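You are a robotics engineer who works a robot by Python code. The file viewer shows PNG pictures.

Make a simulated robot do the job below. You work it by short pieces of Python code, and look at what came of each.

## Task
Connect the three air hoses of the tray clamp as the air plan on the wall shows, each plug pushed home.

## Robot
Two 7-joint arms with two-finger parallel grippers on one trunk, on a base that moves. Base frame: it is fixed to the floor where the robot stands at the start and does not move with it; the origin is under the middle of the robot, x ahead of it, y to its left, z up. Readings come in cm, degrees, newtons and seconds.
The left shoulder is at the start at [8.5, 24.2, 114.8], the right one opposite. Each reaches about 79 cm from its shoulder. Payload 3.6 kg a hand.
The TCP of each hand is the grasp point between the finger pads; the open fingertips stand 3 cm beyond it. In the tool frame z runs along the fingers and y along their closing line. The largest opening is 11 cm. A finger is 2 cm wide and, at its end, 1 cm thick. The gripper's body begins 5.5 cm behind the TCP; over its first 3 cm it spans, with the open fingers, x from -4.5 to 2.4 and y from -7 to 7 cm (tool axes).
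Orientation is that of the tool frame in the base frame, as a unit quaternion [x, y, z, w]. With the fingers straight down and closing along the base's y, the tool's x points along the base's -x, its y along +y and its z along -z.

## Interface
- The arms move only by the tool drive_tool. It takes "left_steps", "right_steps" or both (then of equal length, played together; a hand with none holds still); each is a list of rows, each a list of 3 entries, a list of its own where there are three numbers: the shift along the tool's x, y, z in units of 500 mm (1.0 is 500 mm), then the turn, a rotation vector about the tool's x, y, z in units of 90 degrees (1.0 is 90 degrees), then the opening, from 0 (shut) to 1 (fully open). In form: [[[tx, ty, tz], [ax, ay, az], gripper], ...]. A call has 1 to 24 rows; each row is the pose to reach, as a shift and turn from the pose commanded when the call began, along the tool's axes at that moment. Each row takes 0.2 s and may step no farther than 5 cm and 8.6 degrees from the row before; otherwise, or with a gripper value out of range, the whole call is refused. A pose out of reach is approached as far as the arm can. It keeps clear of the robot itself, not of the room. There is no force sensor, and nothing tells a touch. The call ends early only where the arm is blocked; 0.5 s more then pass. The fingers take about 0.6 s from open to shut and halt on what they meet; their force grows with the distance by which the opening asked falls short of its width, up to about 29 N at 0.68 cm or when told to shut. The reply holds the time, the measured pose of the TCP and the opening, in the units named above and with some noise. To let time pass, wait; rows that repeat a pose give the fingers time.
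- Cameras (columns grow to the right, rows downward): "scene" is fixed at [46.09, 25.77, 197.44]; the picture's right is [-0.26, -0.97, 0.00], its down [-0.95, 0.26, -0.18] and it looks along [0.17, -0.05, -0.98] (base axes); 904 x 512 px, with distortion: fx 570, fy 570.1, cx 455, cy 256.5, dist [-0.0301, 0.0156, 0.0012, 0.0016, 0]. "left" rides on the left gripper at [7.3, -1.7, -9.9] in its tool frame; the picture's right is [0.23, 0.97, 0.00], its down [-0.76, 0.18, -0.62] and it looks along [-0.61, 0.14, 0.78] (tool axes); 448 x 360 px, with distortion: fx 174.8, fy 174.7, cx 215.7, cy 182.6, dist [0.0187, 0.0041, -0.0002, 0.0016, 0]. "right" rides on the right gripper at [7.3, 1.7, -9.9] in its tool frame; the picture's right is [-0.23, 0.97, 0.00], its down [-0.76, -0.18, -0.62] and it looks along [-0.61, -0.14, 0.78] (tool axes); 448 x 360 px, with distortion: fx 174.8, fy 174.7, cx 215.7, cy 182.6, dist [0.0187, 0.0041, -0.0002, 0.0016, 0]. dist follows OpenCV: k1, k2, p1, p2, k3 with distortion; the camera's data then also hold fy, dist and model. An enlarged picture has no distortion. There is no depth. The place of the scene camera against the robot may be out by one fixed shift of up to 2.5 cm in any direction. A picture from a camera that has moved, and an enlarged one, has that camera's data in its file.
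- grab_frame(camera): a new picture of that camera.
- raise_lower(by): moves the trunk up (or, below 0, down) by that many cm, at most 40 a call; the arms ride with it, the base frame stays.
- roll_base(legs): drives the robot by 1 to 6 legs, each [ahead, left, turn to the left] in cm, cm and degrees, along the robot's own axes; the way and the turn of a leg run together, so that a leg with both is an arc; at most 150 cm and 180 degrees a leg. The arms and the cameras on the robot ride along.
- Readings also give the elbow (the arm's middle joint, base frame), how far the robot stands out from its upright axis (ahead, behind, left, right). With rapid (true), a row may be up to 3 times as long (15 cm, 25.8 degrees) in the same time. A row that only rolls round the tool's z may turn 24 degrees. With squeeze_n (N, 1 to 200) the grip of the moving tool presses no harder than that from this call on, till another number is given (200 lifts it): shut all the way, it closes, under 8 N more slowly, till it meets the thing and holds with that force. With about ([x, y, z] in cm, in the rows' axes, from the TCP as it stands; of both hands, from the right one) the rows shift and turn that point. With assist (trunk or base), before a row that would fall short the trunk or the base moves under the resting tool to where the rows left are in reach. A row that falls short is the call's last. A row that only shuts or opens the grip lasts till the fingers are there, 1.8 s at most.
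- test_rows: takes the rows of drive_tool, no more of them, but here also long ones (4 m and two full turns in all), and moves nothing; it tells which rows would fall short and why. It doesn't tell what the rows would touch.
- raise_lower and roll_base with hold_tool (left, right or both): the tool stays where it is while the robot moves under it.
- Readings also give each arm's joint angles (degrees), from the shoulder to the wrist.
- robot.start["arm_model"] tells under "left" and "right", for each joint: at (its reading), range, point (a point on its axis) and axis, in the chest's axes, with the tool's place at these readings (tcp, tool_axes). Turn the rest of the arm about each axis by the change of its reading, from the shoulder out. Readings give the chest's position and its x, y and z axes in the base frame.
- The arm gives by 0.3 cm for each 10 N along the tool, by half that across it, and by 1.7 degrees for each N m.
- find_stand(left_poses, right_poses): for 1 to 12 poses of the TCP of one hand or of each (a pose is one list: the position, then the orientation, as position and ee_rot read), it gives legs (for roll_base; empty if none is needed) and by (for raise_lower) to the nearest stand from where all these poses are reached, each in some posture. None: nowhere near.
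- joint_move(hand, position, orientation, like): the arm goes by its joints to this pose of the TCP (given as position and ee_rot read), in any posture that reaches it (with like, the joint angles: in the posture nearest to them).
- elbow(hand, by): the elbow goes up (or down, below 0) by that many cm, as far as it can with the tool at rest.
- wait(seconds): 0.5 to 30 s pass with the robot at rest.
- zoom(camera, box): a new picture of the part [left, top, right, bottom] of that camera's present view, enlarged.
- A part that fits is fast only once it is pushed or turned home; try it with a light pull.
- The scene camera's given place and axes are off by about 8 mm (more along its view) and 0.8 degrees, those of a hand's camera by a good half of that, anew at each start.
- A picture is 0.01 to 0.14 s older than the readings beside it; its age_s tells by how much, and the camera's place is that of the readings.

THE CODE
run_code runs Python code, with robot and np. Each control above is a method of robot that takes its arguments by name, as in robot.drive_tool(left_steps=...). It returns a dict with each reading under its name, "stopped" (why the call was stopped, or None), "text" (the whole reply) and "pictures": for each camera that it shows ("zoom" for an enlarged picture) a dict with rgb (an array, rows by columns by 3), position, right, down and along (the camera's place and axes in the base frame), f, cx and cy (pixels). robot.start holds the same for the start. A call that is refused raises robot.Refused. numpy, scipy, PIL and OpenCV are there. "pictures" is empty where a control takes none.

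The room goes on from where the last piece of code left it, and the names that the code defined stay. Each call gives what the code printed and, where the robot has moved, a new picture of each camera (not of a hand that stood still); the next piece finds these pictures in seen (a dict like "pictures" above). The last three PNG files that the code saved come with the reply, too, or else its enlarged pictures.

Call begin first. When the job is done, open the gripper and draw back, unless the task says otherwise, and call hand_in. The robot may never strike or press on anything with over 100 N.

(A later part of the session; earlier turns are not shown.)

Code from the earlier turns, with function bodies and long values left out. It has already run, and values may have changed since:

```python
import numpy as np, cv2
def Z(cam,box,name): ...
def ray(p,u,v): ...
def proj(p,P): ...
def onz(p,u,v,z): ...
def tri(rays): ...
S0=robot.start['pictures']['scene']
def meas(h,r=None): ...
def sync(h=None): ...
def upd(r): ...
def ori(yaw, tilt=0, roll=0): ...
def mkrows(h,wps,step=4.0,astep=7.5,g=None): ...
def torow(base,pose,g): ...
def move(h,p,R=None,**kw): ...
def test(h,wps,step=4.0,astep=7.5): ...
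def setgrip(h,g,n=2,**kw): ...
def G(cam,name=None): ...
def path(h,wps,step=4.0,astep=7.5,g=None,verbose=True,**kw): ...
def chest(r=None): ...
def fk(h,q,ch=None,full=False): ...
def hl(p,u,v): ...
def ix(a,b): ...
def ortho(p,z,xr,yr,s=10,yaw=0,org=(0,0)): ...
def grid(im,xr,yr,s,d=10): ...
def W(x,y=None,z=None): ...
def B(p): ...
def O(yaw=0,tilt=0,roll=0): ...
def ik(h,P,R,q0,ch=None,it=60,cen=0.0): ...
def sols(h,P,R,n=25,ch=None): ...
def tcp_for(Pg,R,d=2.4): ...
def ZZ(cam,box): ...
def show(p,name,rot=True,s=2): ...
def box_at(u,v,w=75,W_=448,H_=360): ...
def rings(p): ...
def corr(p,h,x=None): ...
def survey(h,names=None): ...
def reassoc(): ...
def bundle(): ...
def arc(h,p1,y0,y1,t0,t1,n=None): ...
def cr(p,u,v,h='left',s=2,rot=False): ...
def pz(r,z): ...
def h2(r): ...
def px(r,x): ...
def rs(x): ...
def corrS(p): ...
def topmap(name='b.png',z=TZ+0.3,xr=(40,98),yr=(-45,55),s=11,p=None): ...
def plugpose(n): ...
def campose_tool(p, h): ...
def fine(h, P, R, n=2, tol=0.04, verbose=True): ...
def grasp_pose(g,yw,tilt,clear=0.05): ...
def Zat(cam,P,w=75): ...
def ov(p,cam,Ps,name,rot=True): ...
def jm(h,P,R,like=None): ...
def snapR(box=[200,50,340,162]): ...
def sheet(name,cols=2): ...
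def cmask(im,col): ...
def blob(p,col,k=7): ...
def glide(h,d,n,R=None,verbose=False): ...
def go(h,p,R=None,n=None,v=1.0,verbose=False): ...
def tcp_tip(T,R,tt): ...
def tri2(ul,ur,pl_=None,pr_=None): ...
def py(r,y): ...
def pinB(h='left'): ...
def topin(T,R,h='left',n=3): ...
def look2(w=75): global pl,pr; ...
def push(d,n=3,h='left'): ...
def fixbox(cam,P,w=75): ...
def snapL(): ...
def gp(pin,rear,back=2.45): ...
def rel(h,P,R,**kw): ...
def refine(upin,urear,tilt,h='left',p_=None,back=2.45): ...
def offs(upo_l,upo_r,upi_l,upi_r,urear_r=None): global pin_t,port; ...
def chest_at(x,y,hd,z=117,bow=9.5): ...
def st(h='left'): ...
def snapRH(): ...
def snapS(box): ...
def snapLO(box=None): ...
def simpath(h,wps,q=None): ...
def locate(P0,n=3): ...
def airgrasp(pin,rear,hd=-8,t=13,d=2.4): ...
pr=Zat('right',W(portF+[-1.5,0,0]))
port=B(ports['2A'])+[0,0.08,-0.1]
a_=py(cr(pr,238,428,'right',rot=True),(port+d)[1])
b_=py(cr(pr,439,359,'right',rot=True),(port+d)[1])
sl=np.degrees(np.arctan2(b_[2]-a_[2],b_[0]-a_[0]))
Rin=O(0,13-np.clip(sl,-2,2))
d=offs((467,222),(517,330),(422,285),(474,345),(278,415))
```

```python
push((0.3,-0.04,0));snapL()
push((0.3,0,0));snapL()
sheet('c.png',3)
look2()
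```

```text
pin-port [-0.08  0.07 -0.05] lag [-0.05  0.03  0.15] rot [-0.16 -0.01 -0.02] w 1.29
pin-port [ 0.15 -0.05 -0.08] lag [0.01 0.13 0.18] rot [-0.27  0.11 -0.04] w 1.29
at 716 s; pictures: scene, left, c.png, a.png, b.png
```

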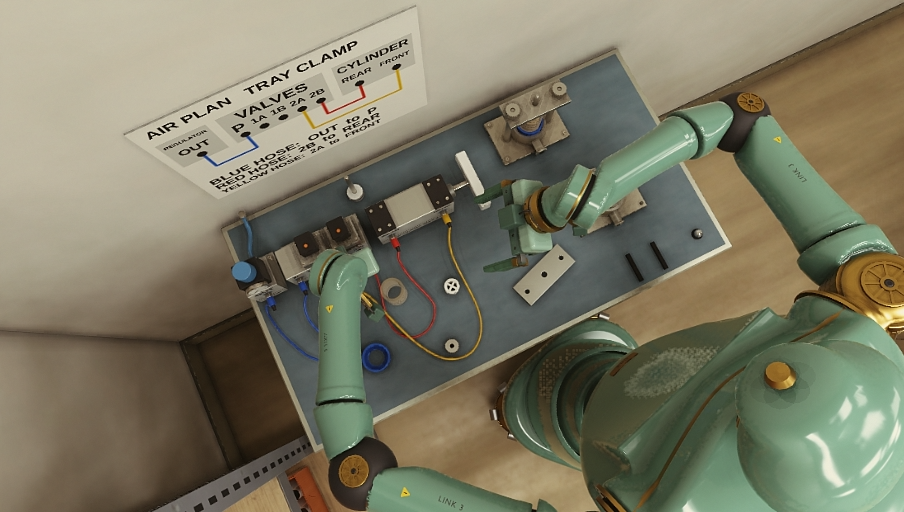

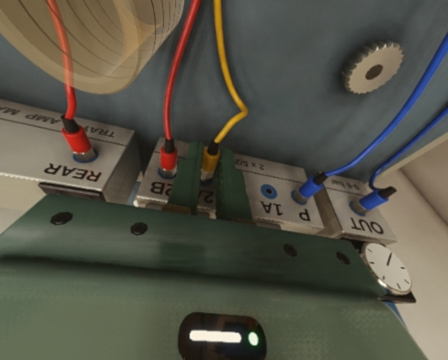

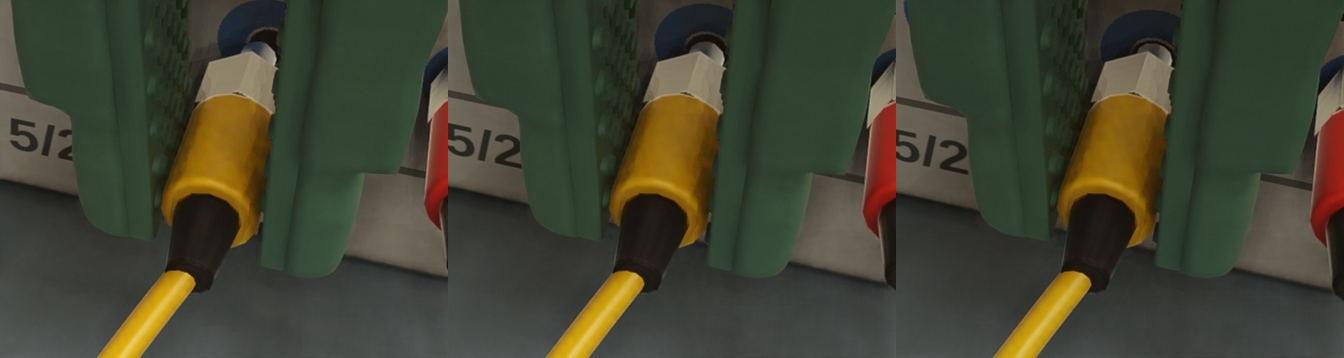

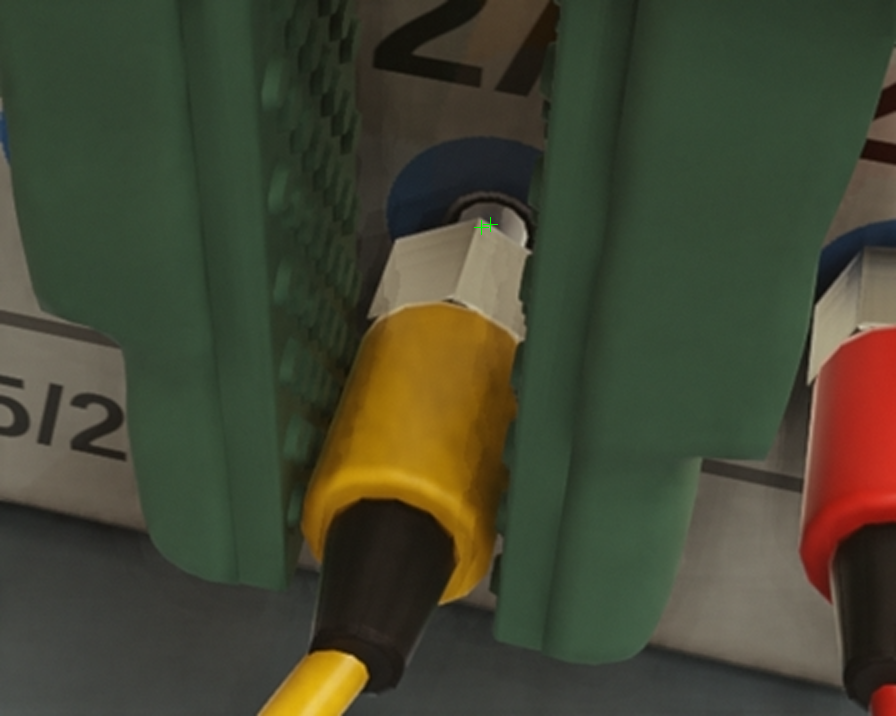

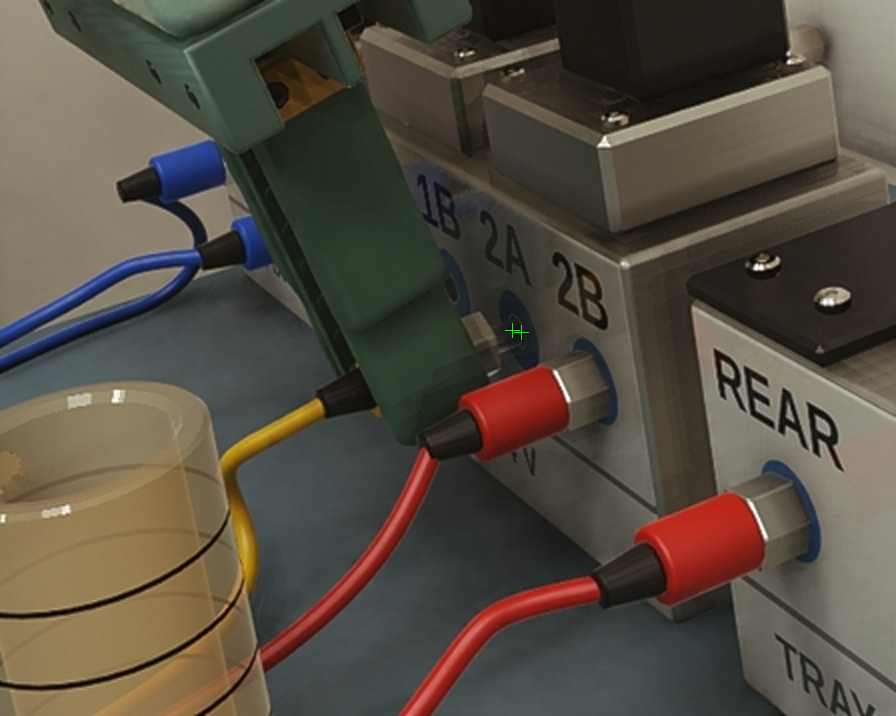

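```python
for s in (0.3,0.3,0.25,0.2):
    push((s,0,0));snapL()
sheet('c.png',3)
look2()
```

```text
pin-port [ 0.28 -0.01 -0.08] lag [0.17 0.1  0.16] rot [-0.24  0.34 -0.03] w 1.29
pin-port [ 0.31 -0.07 -0.06] lag [0.44 0.15 0.13] rot [-0.32  0.59 -0.17] w 1.29
pin-port [ 0.74 -0.03 -0.02] lag [0.25 0.12 0.09] rot [-0.22  0.58 -0.04] w 1.29
pin-port [ 0.85 -0.02 -0.21] lag [0.34 0.11 0.28] rot [-0.22  0.58 -0.04] w 1.29
at 719 s; pictures: scene, left, c.png, a.png, b.png
```

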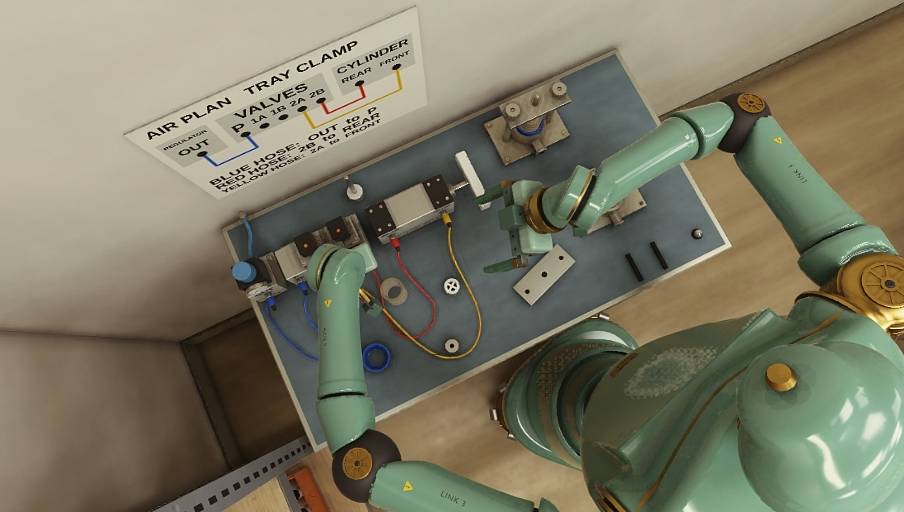

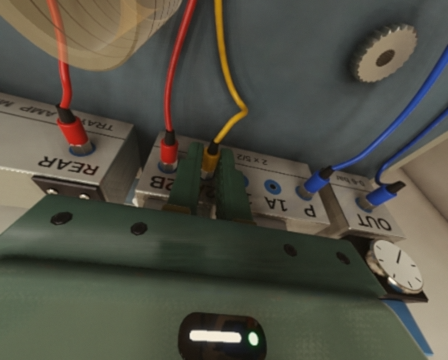

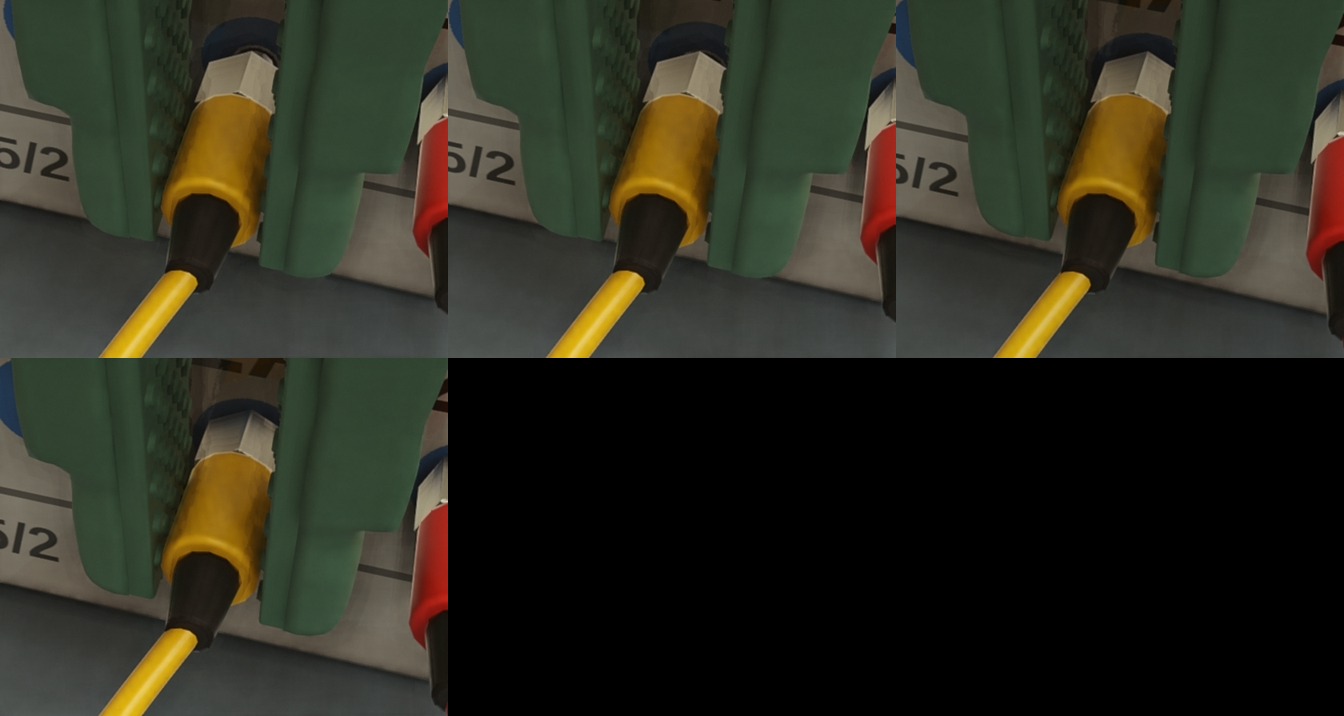

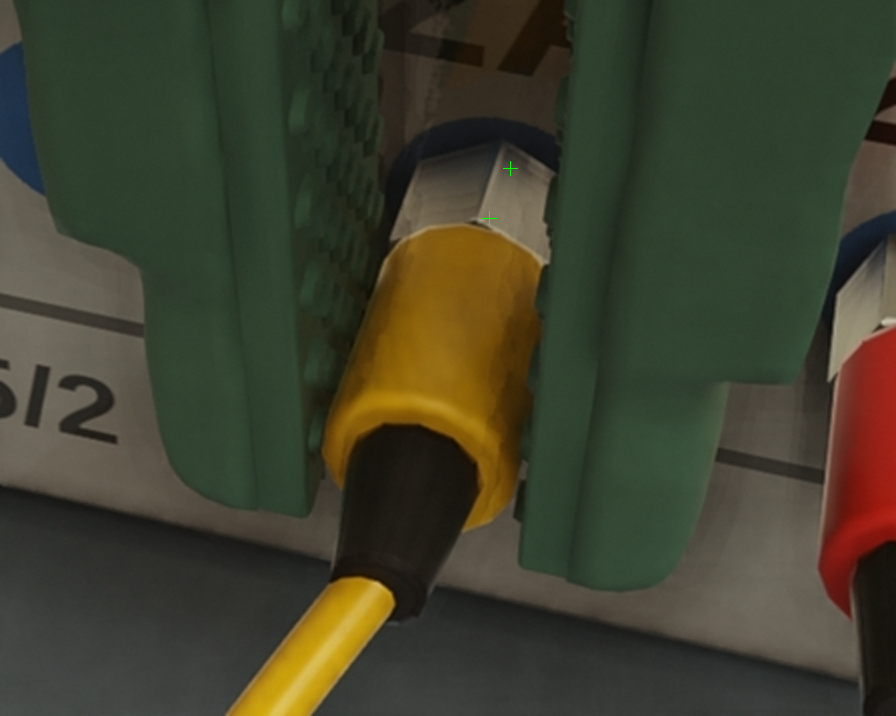

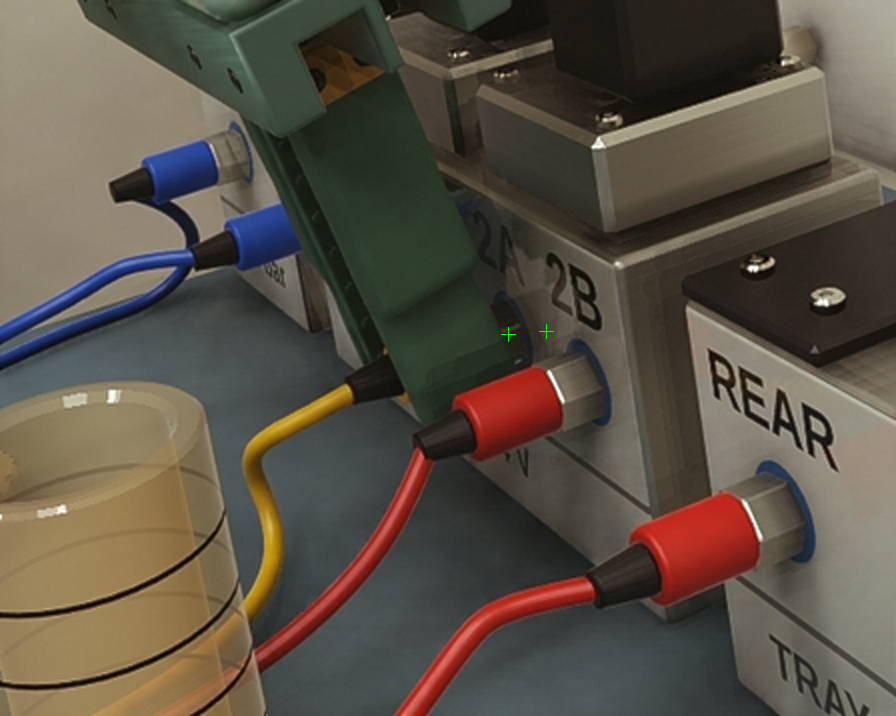

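```python
for s in (0.2,0.2):
    push((s,0,0));snapL()
sheet('c.png',3)
look2()
```

```text
pin-port [ 0.86 -0.03 -0.22] lag [0.52 0.11 0.27] rot [-0.3   0.93 -0.05] w 1.29
pin-port [ 0.86 -0.02 -0.22] lag [0.71 0.1  0.26] rot [-0.4   1.17 -0.06] w 1.29
at 721 s; pictures: scene, c.png, a.png, b.png
```

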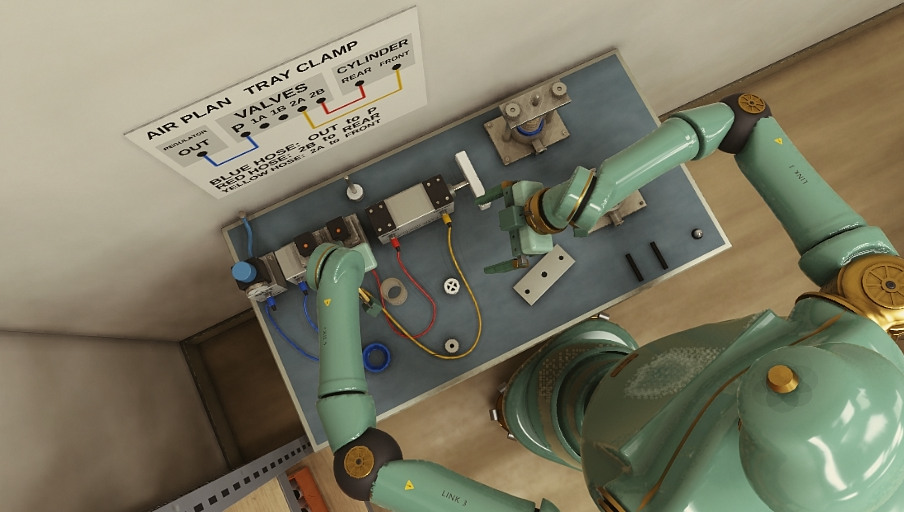

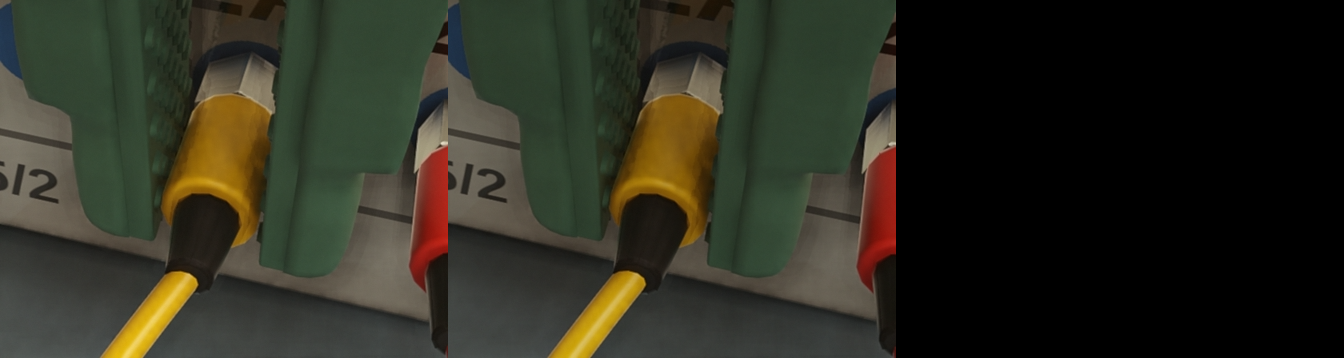

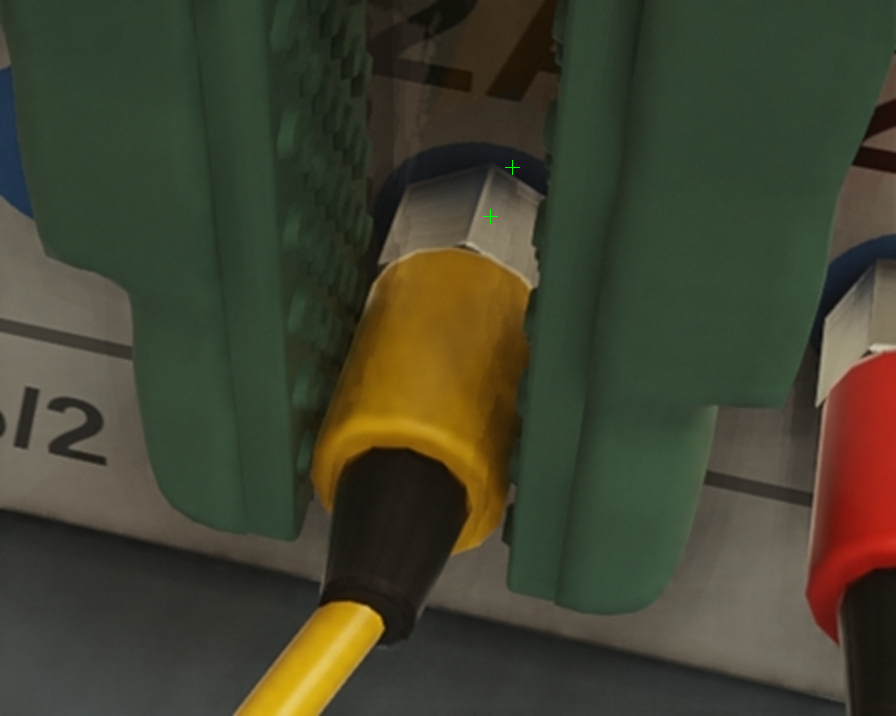

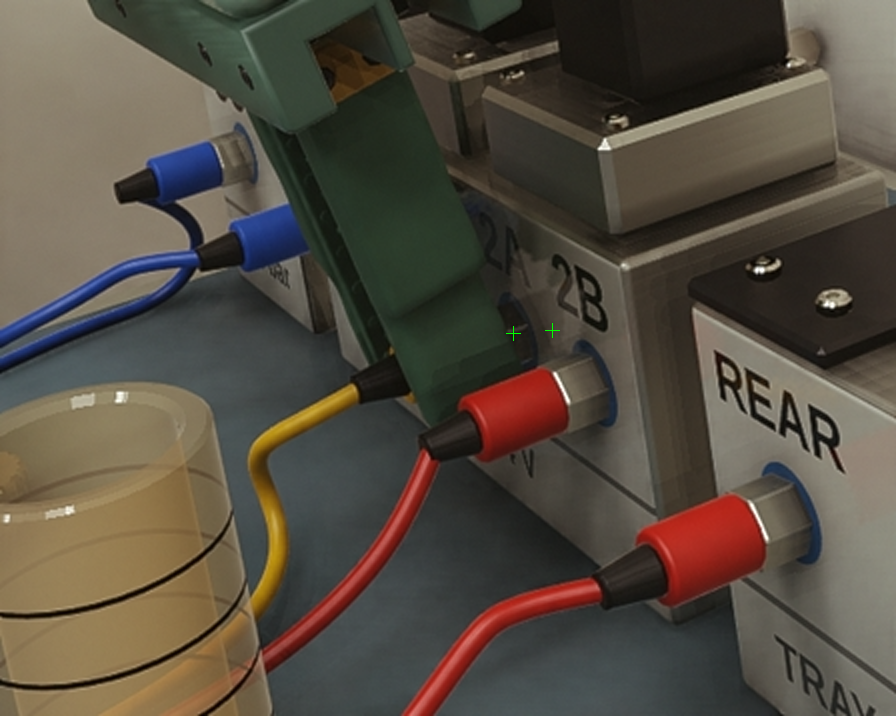

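```python
push((-0.65,0,0));snapL()
push((-0.35,0,0));snapL()
push((0.3,0,0));snapL()
sheet('c.png',3)
```

```text
pin-port [ 0.86 -0.01 -0.2 ] lag [0.09 0.11 0.28] rot [-0.14  0.44  0.1 ] w 1.29
pin-port [ 0.87 -0.01 -0.19] lag [-0.24  0.11  0.3 ] rot [-0.21 -0.24  0.2 ] w 1.29
pin-port [ 0.85 -0.02 -0.2 ] lag [0.06 0.1  0.29] rot [-0.37  0.24 -0.05] w 1.29
at 723 s; pictures: scene, c.png
```

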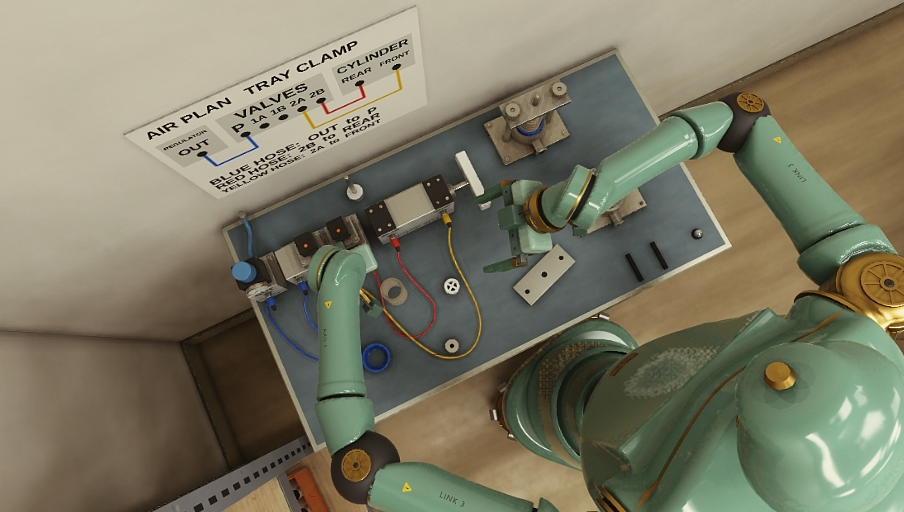

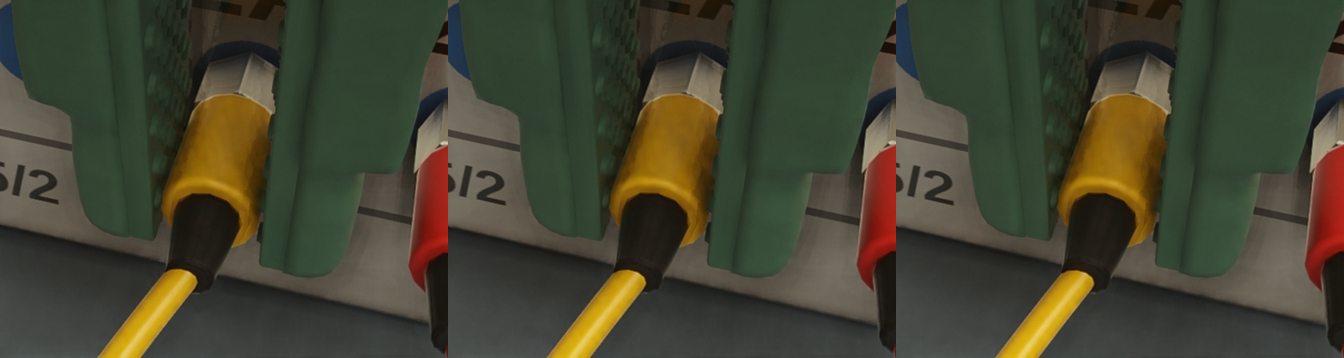

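```python
setgrip('left',0.2,n=3);snapL()
glide('left',(-1,0,7),6);snapL()
st('left')
sheet('c.png',2)
Zat('right',W(74,27,90.4),70)
```

```text
left width 2.18 None
left B [72.29 28.9  99.89] elbow B [ 39.75  36.49 122.46] J [90.6, 40.0, -94.0, 76.5, 106.0, -81.8, 46.6] chest [ 24.26 -10.99 125.05]
at 726 s; pictures: scene, left, c.png
```

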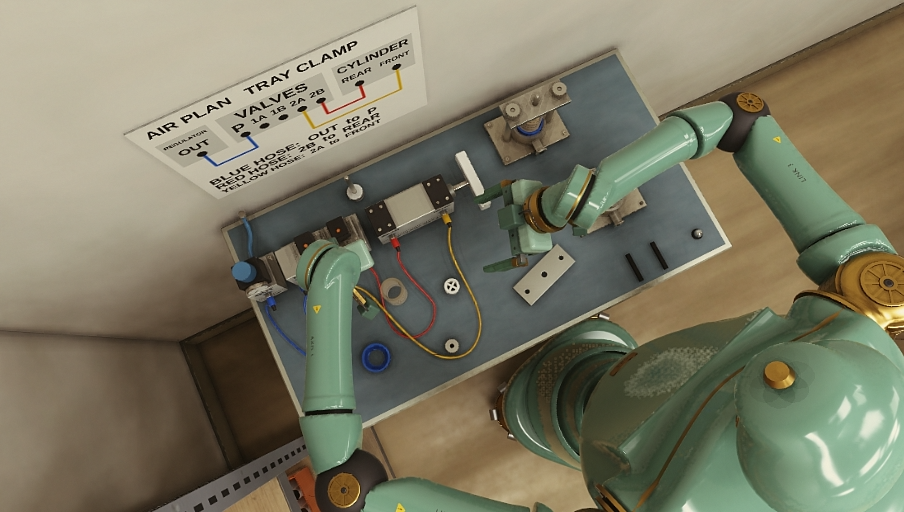

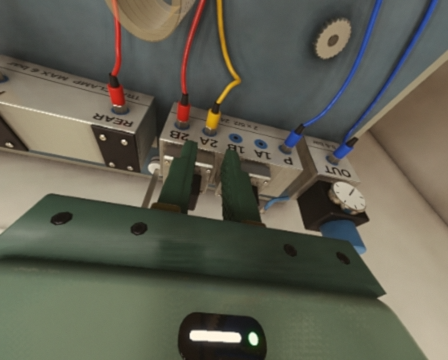

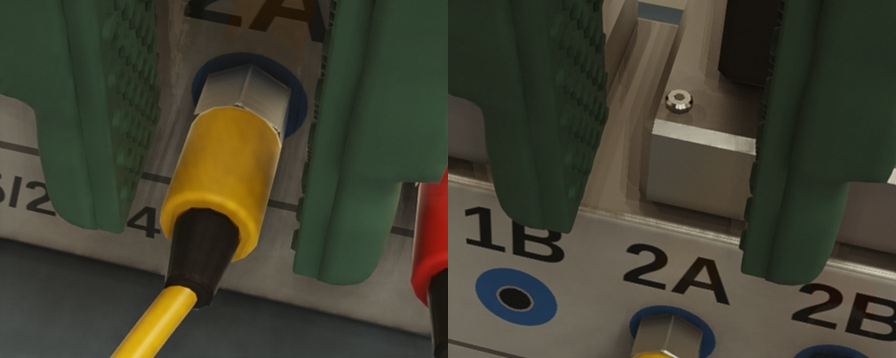

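```python
glide('left',(-2,0,4),4)
show(Zat('right',W(74,32,90.4),70),'a.png')
show(Zat('left',W(74,36,90.4),150),'b.png')
show(Zat('left',W(74,15,90.4),150),'c.png')
st('left')
```

```text
left B [ 70.16  28.92 103.88] elbow B [ 38.54  38.34 124.23] J [94.9, 44.4, -93.6, 84.1, 109.3, -86.8, 51.2] chest [ 24.27 -11.   125.05]
at 727 s; pictures: scene, left, a.png, b.png, c.png
```

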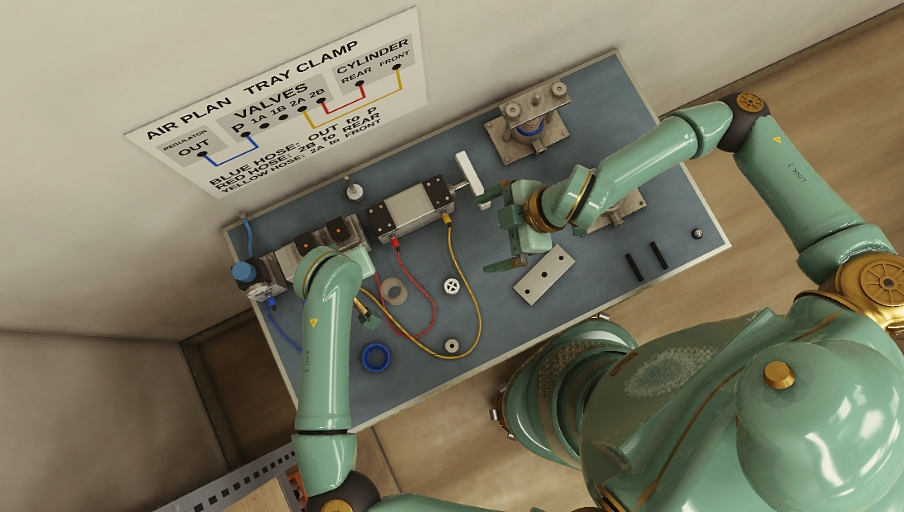

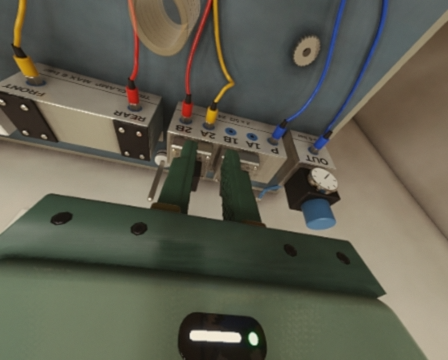

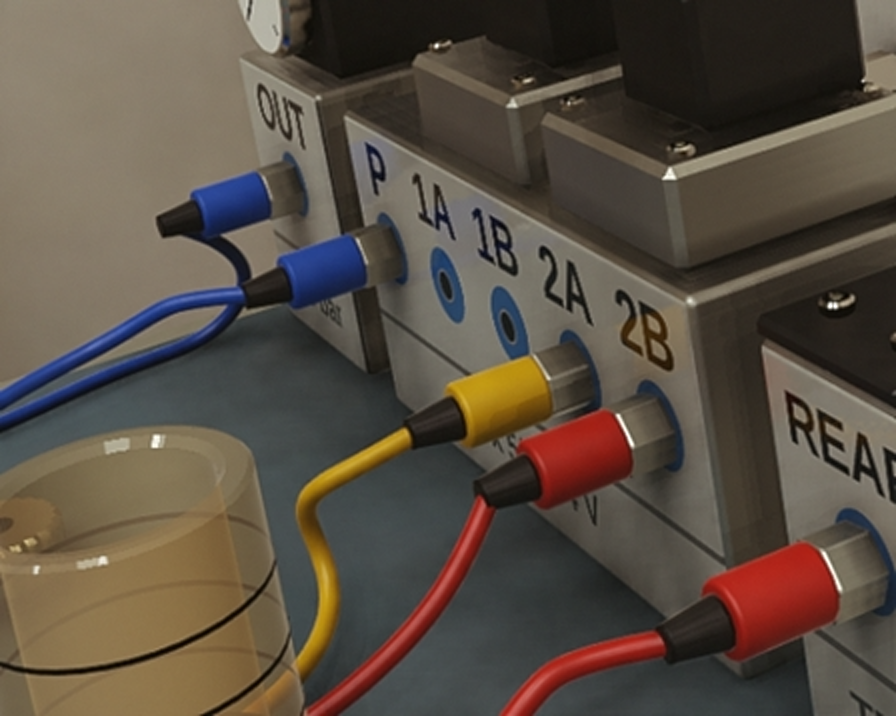

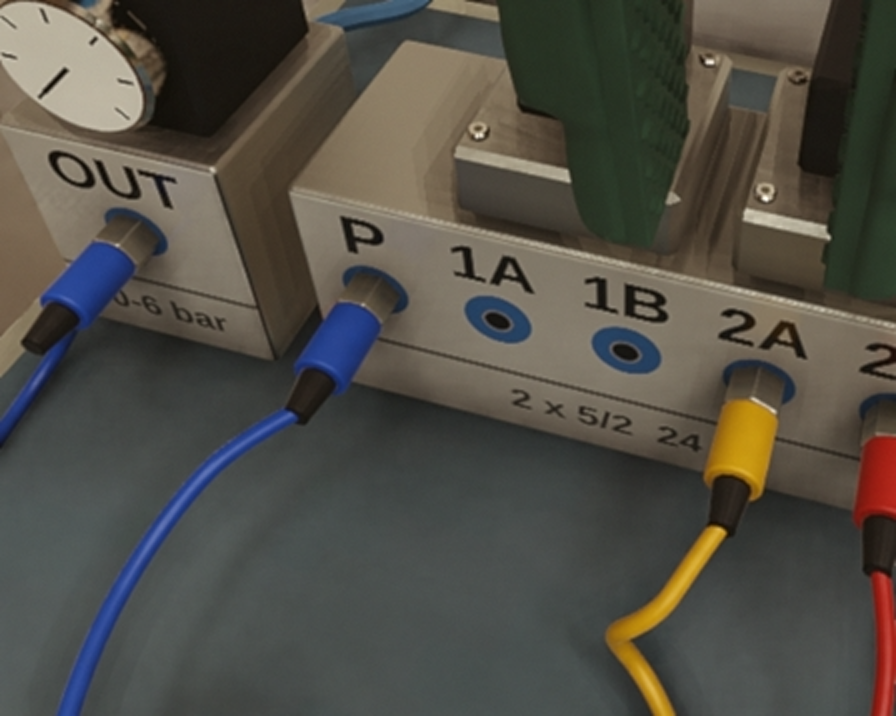

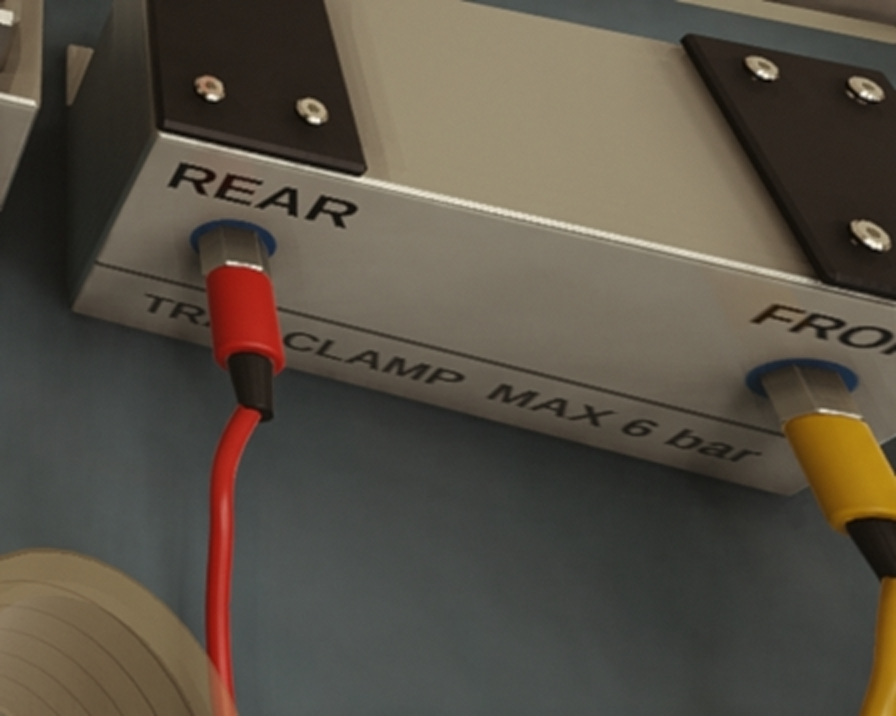

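```python
go('right',(62,-4,117),O(72,38),v=2.5); st('right')
go('left',(65,24,112),O(0,15),v=2.5); st('left')
setgrip('left',1.0,n=3)
show(G('scene'),'a.png',False,1)
```

```text
right B [ 62.06  -3.99 116.86] elbow B [ 62.57 -42.75 124.  ] J [92.0, 36.6, -71.5, 125.5, 102.2, -86.7, 58.4] chest [ 24.26 -11.   125.05]
left B [ 65.11  23.95 111.9 ] elbow B [ 35.6   39.33 128.82] J [106.0, 49.1, -94.0, 102.7, 117.6, -96.5, 68.5] chest [ 24.26 -11.02 125.05]
left width 11.01 None
at 731 s; pictures: scene, right, left, a.png
```

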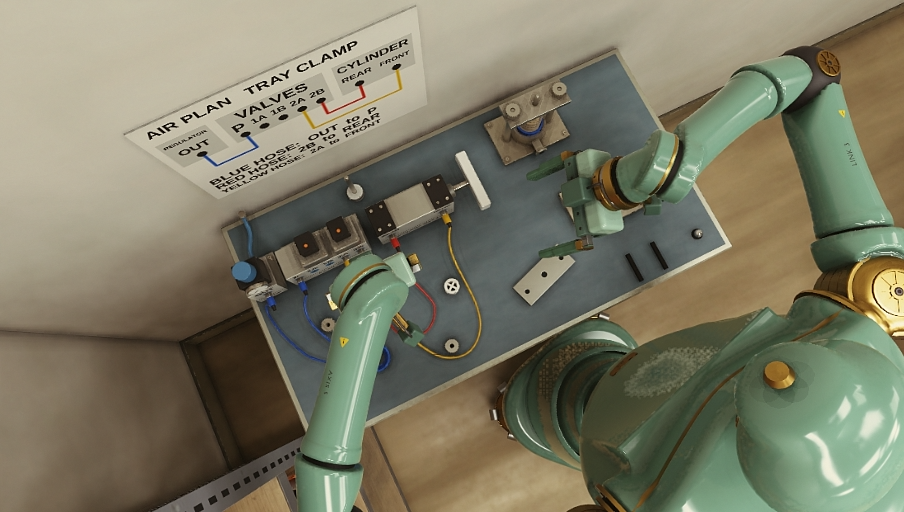

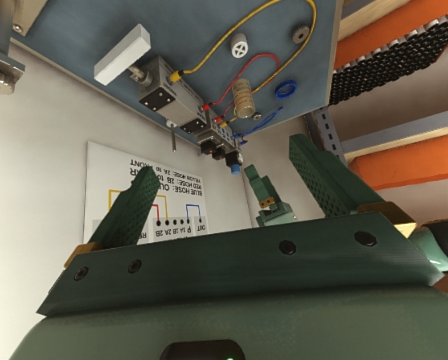

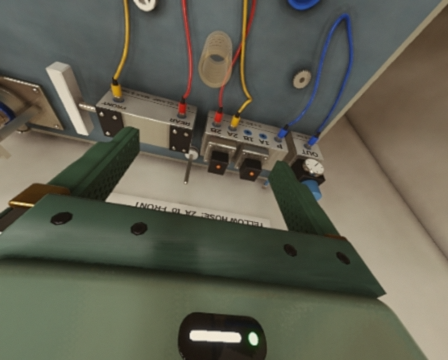

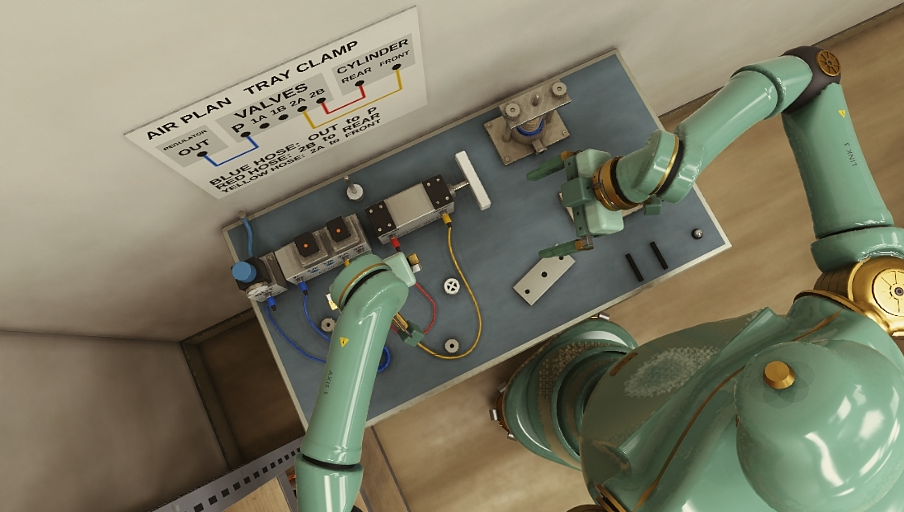

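```python
r=robot.wait(seconds=4)
show(ZZ('scene',[115,0,505,380]),'a.png',False,1)
topmap('m0.png',p=S0); topmap('m1.png')
from PIL import Image
a=Image.open('m0.png');b=Image.open('m1.png')
c=Image.new('RGB',(a.width,a.height*2));c.paste(a,(0,0));c.paste(b,(0,a.height));c.save('b.png')
show(ZZ('left',[90,0,370,215]),'c.png')
import os
for n in ('a.png','b.png','c.png'):
    Image.open(n).copy().save(n)
```

```text
at 735 s; pictures: scene, a.png, b.png, c.png
```

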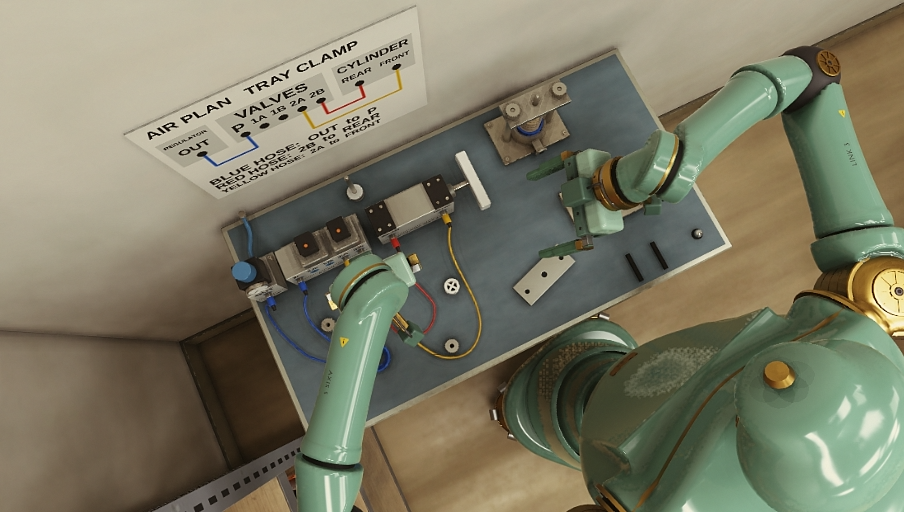

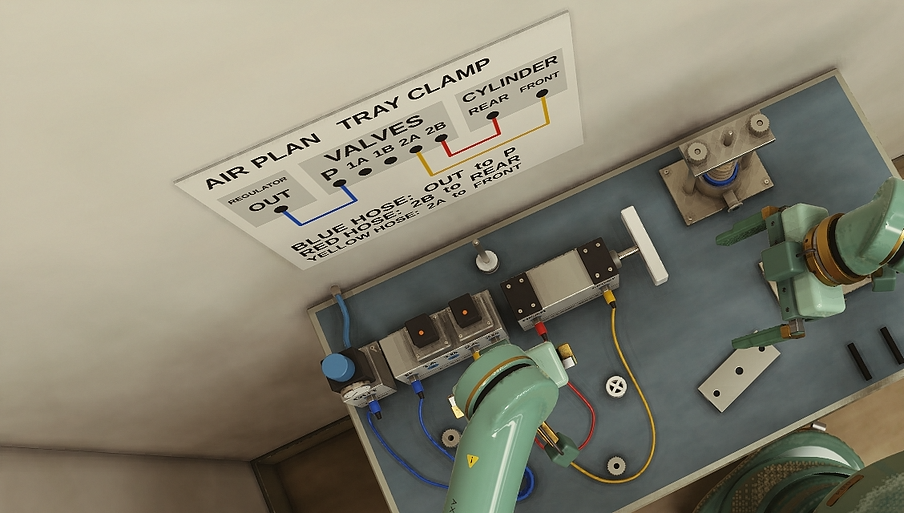

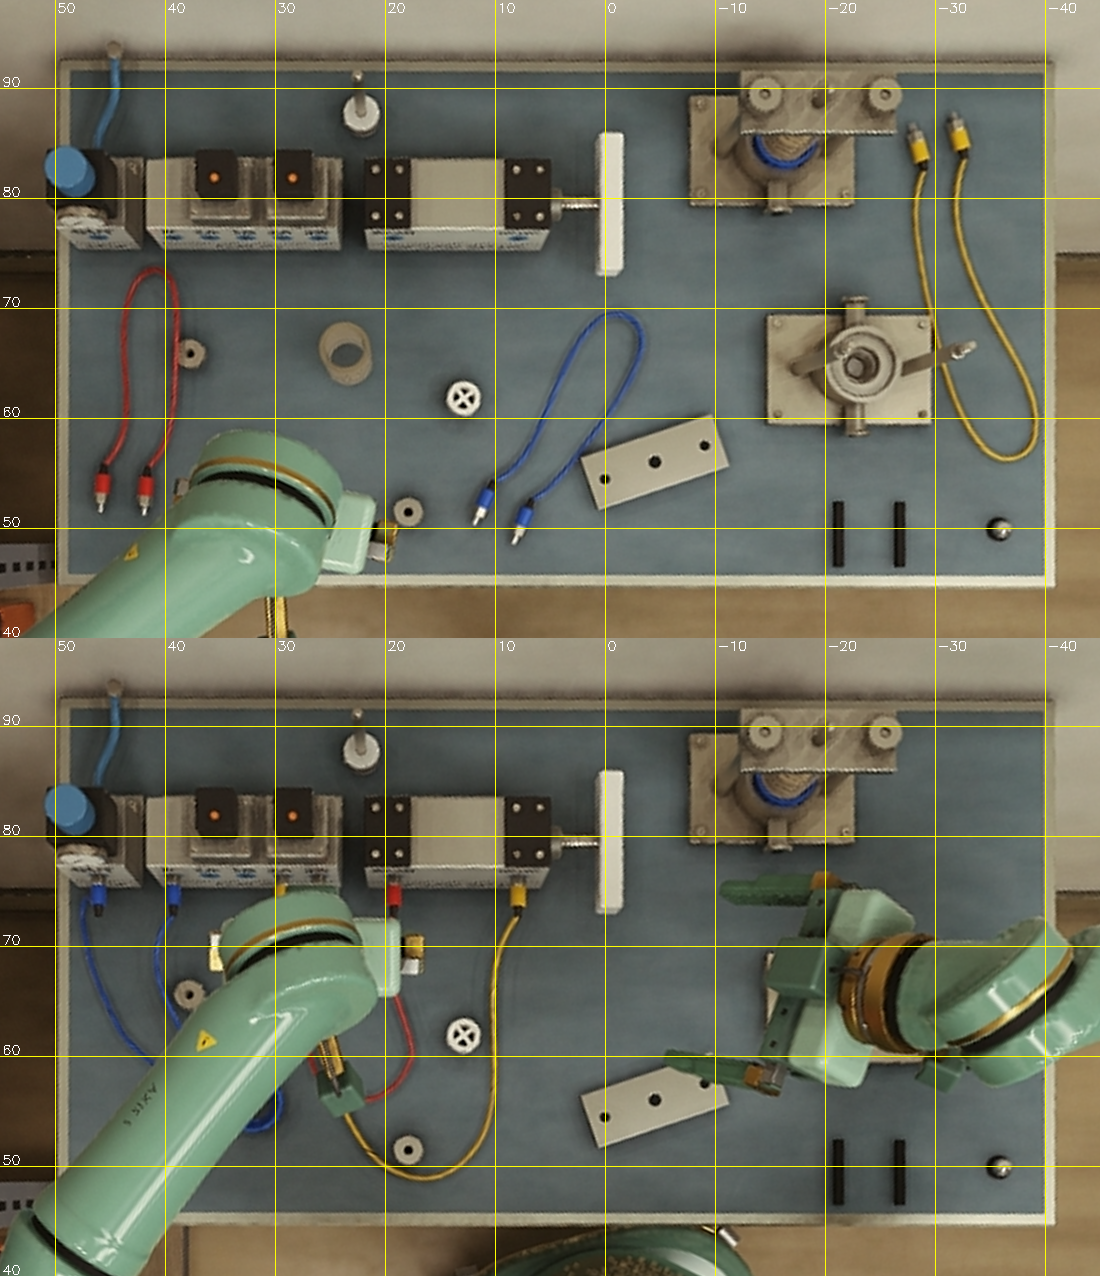

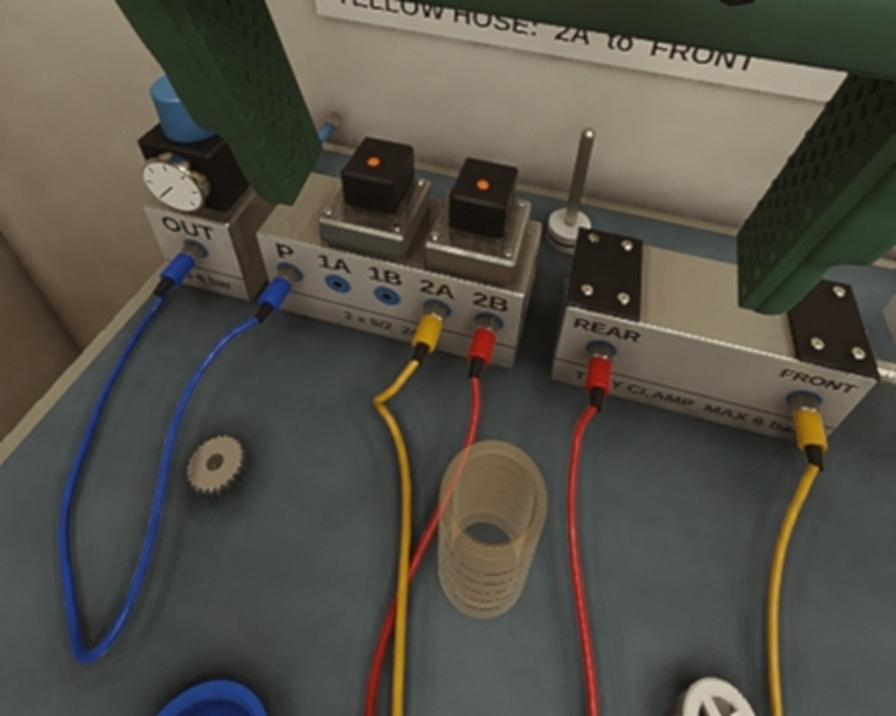

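Request:
hand_in()

```text
Handed in.
```

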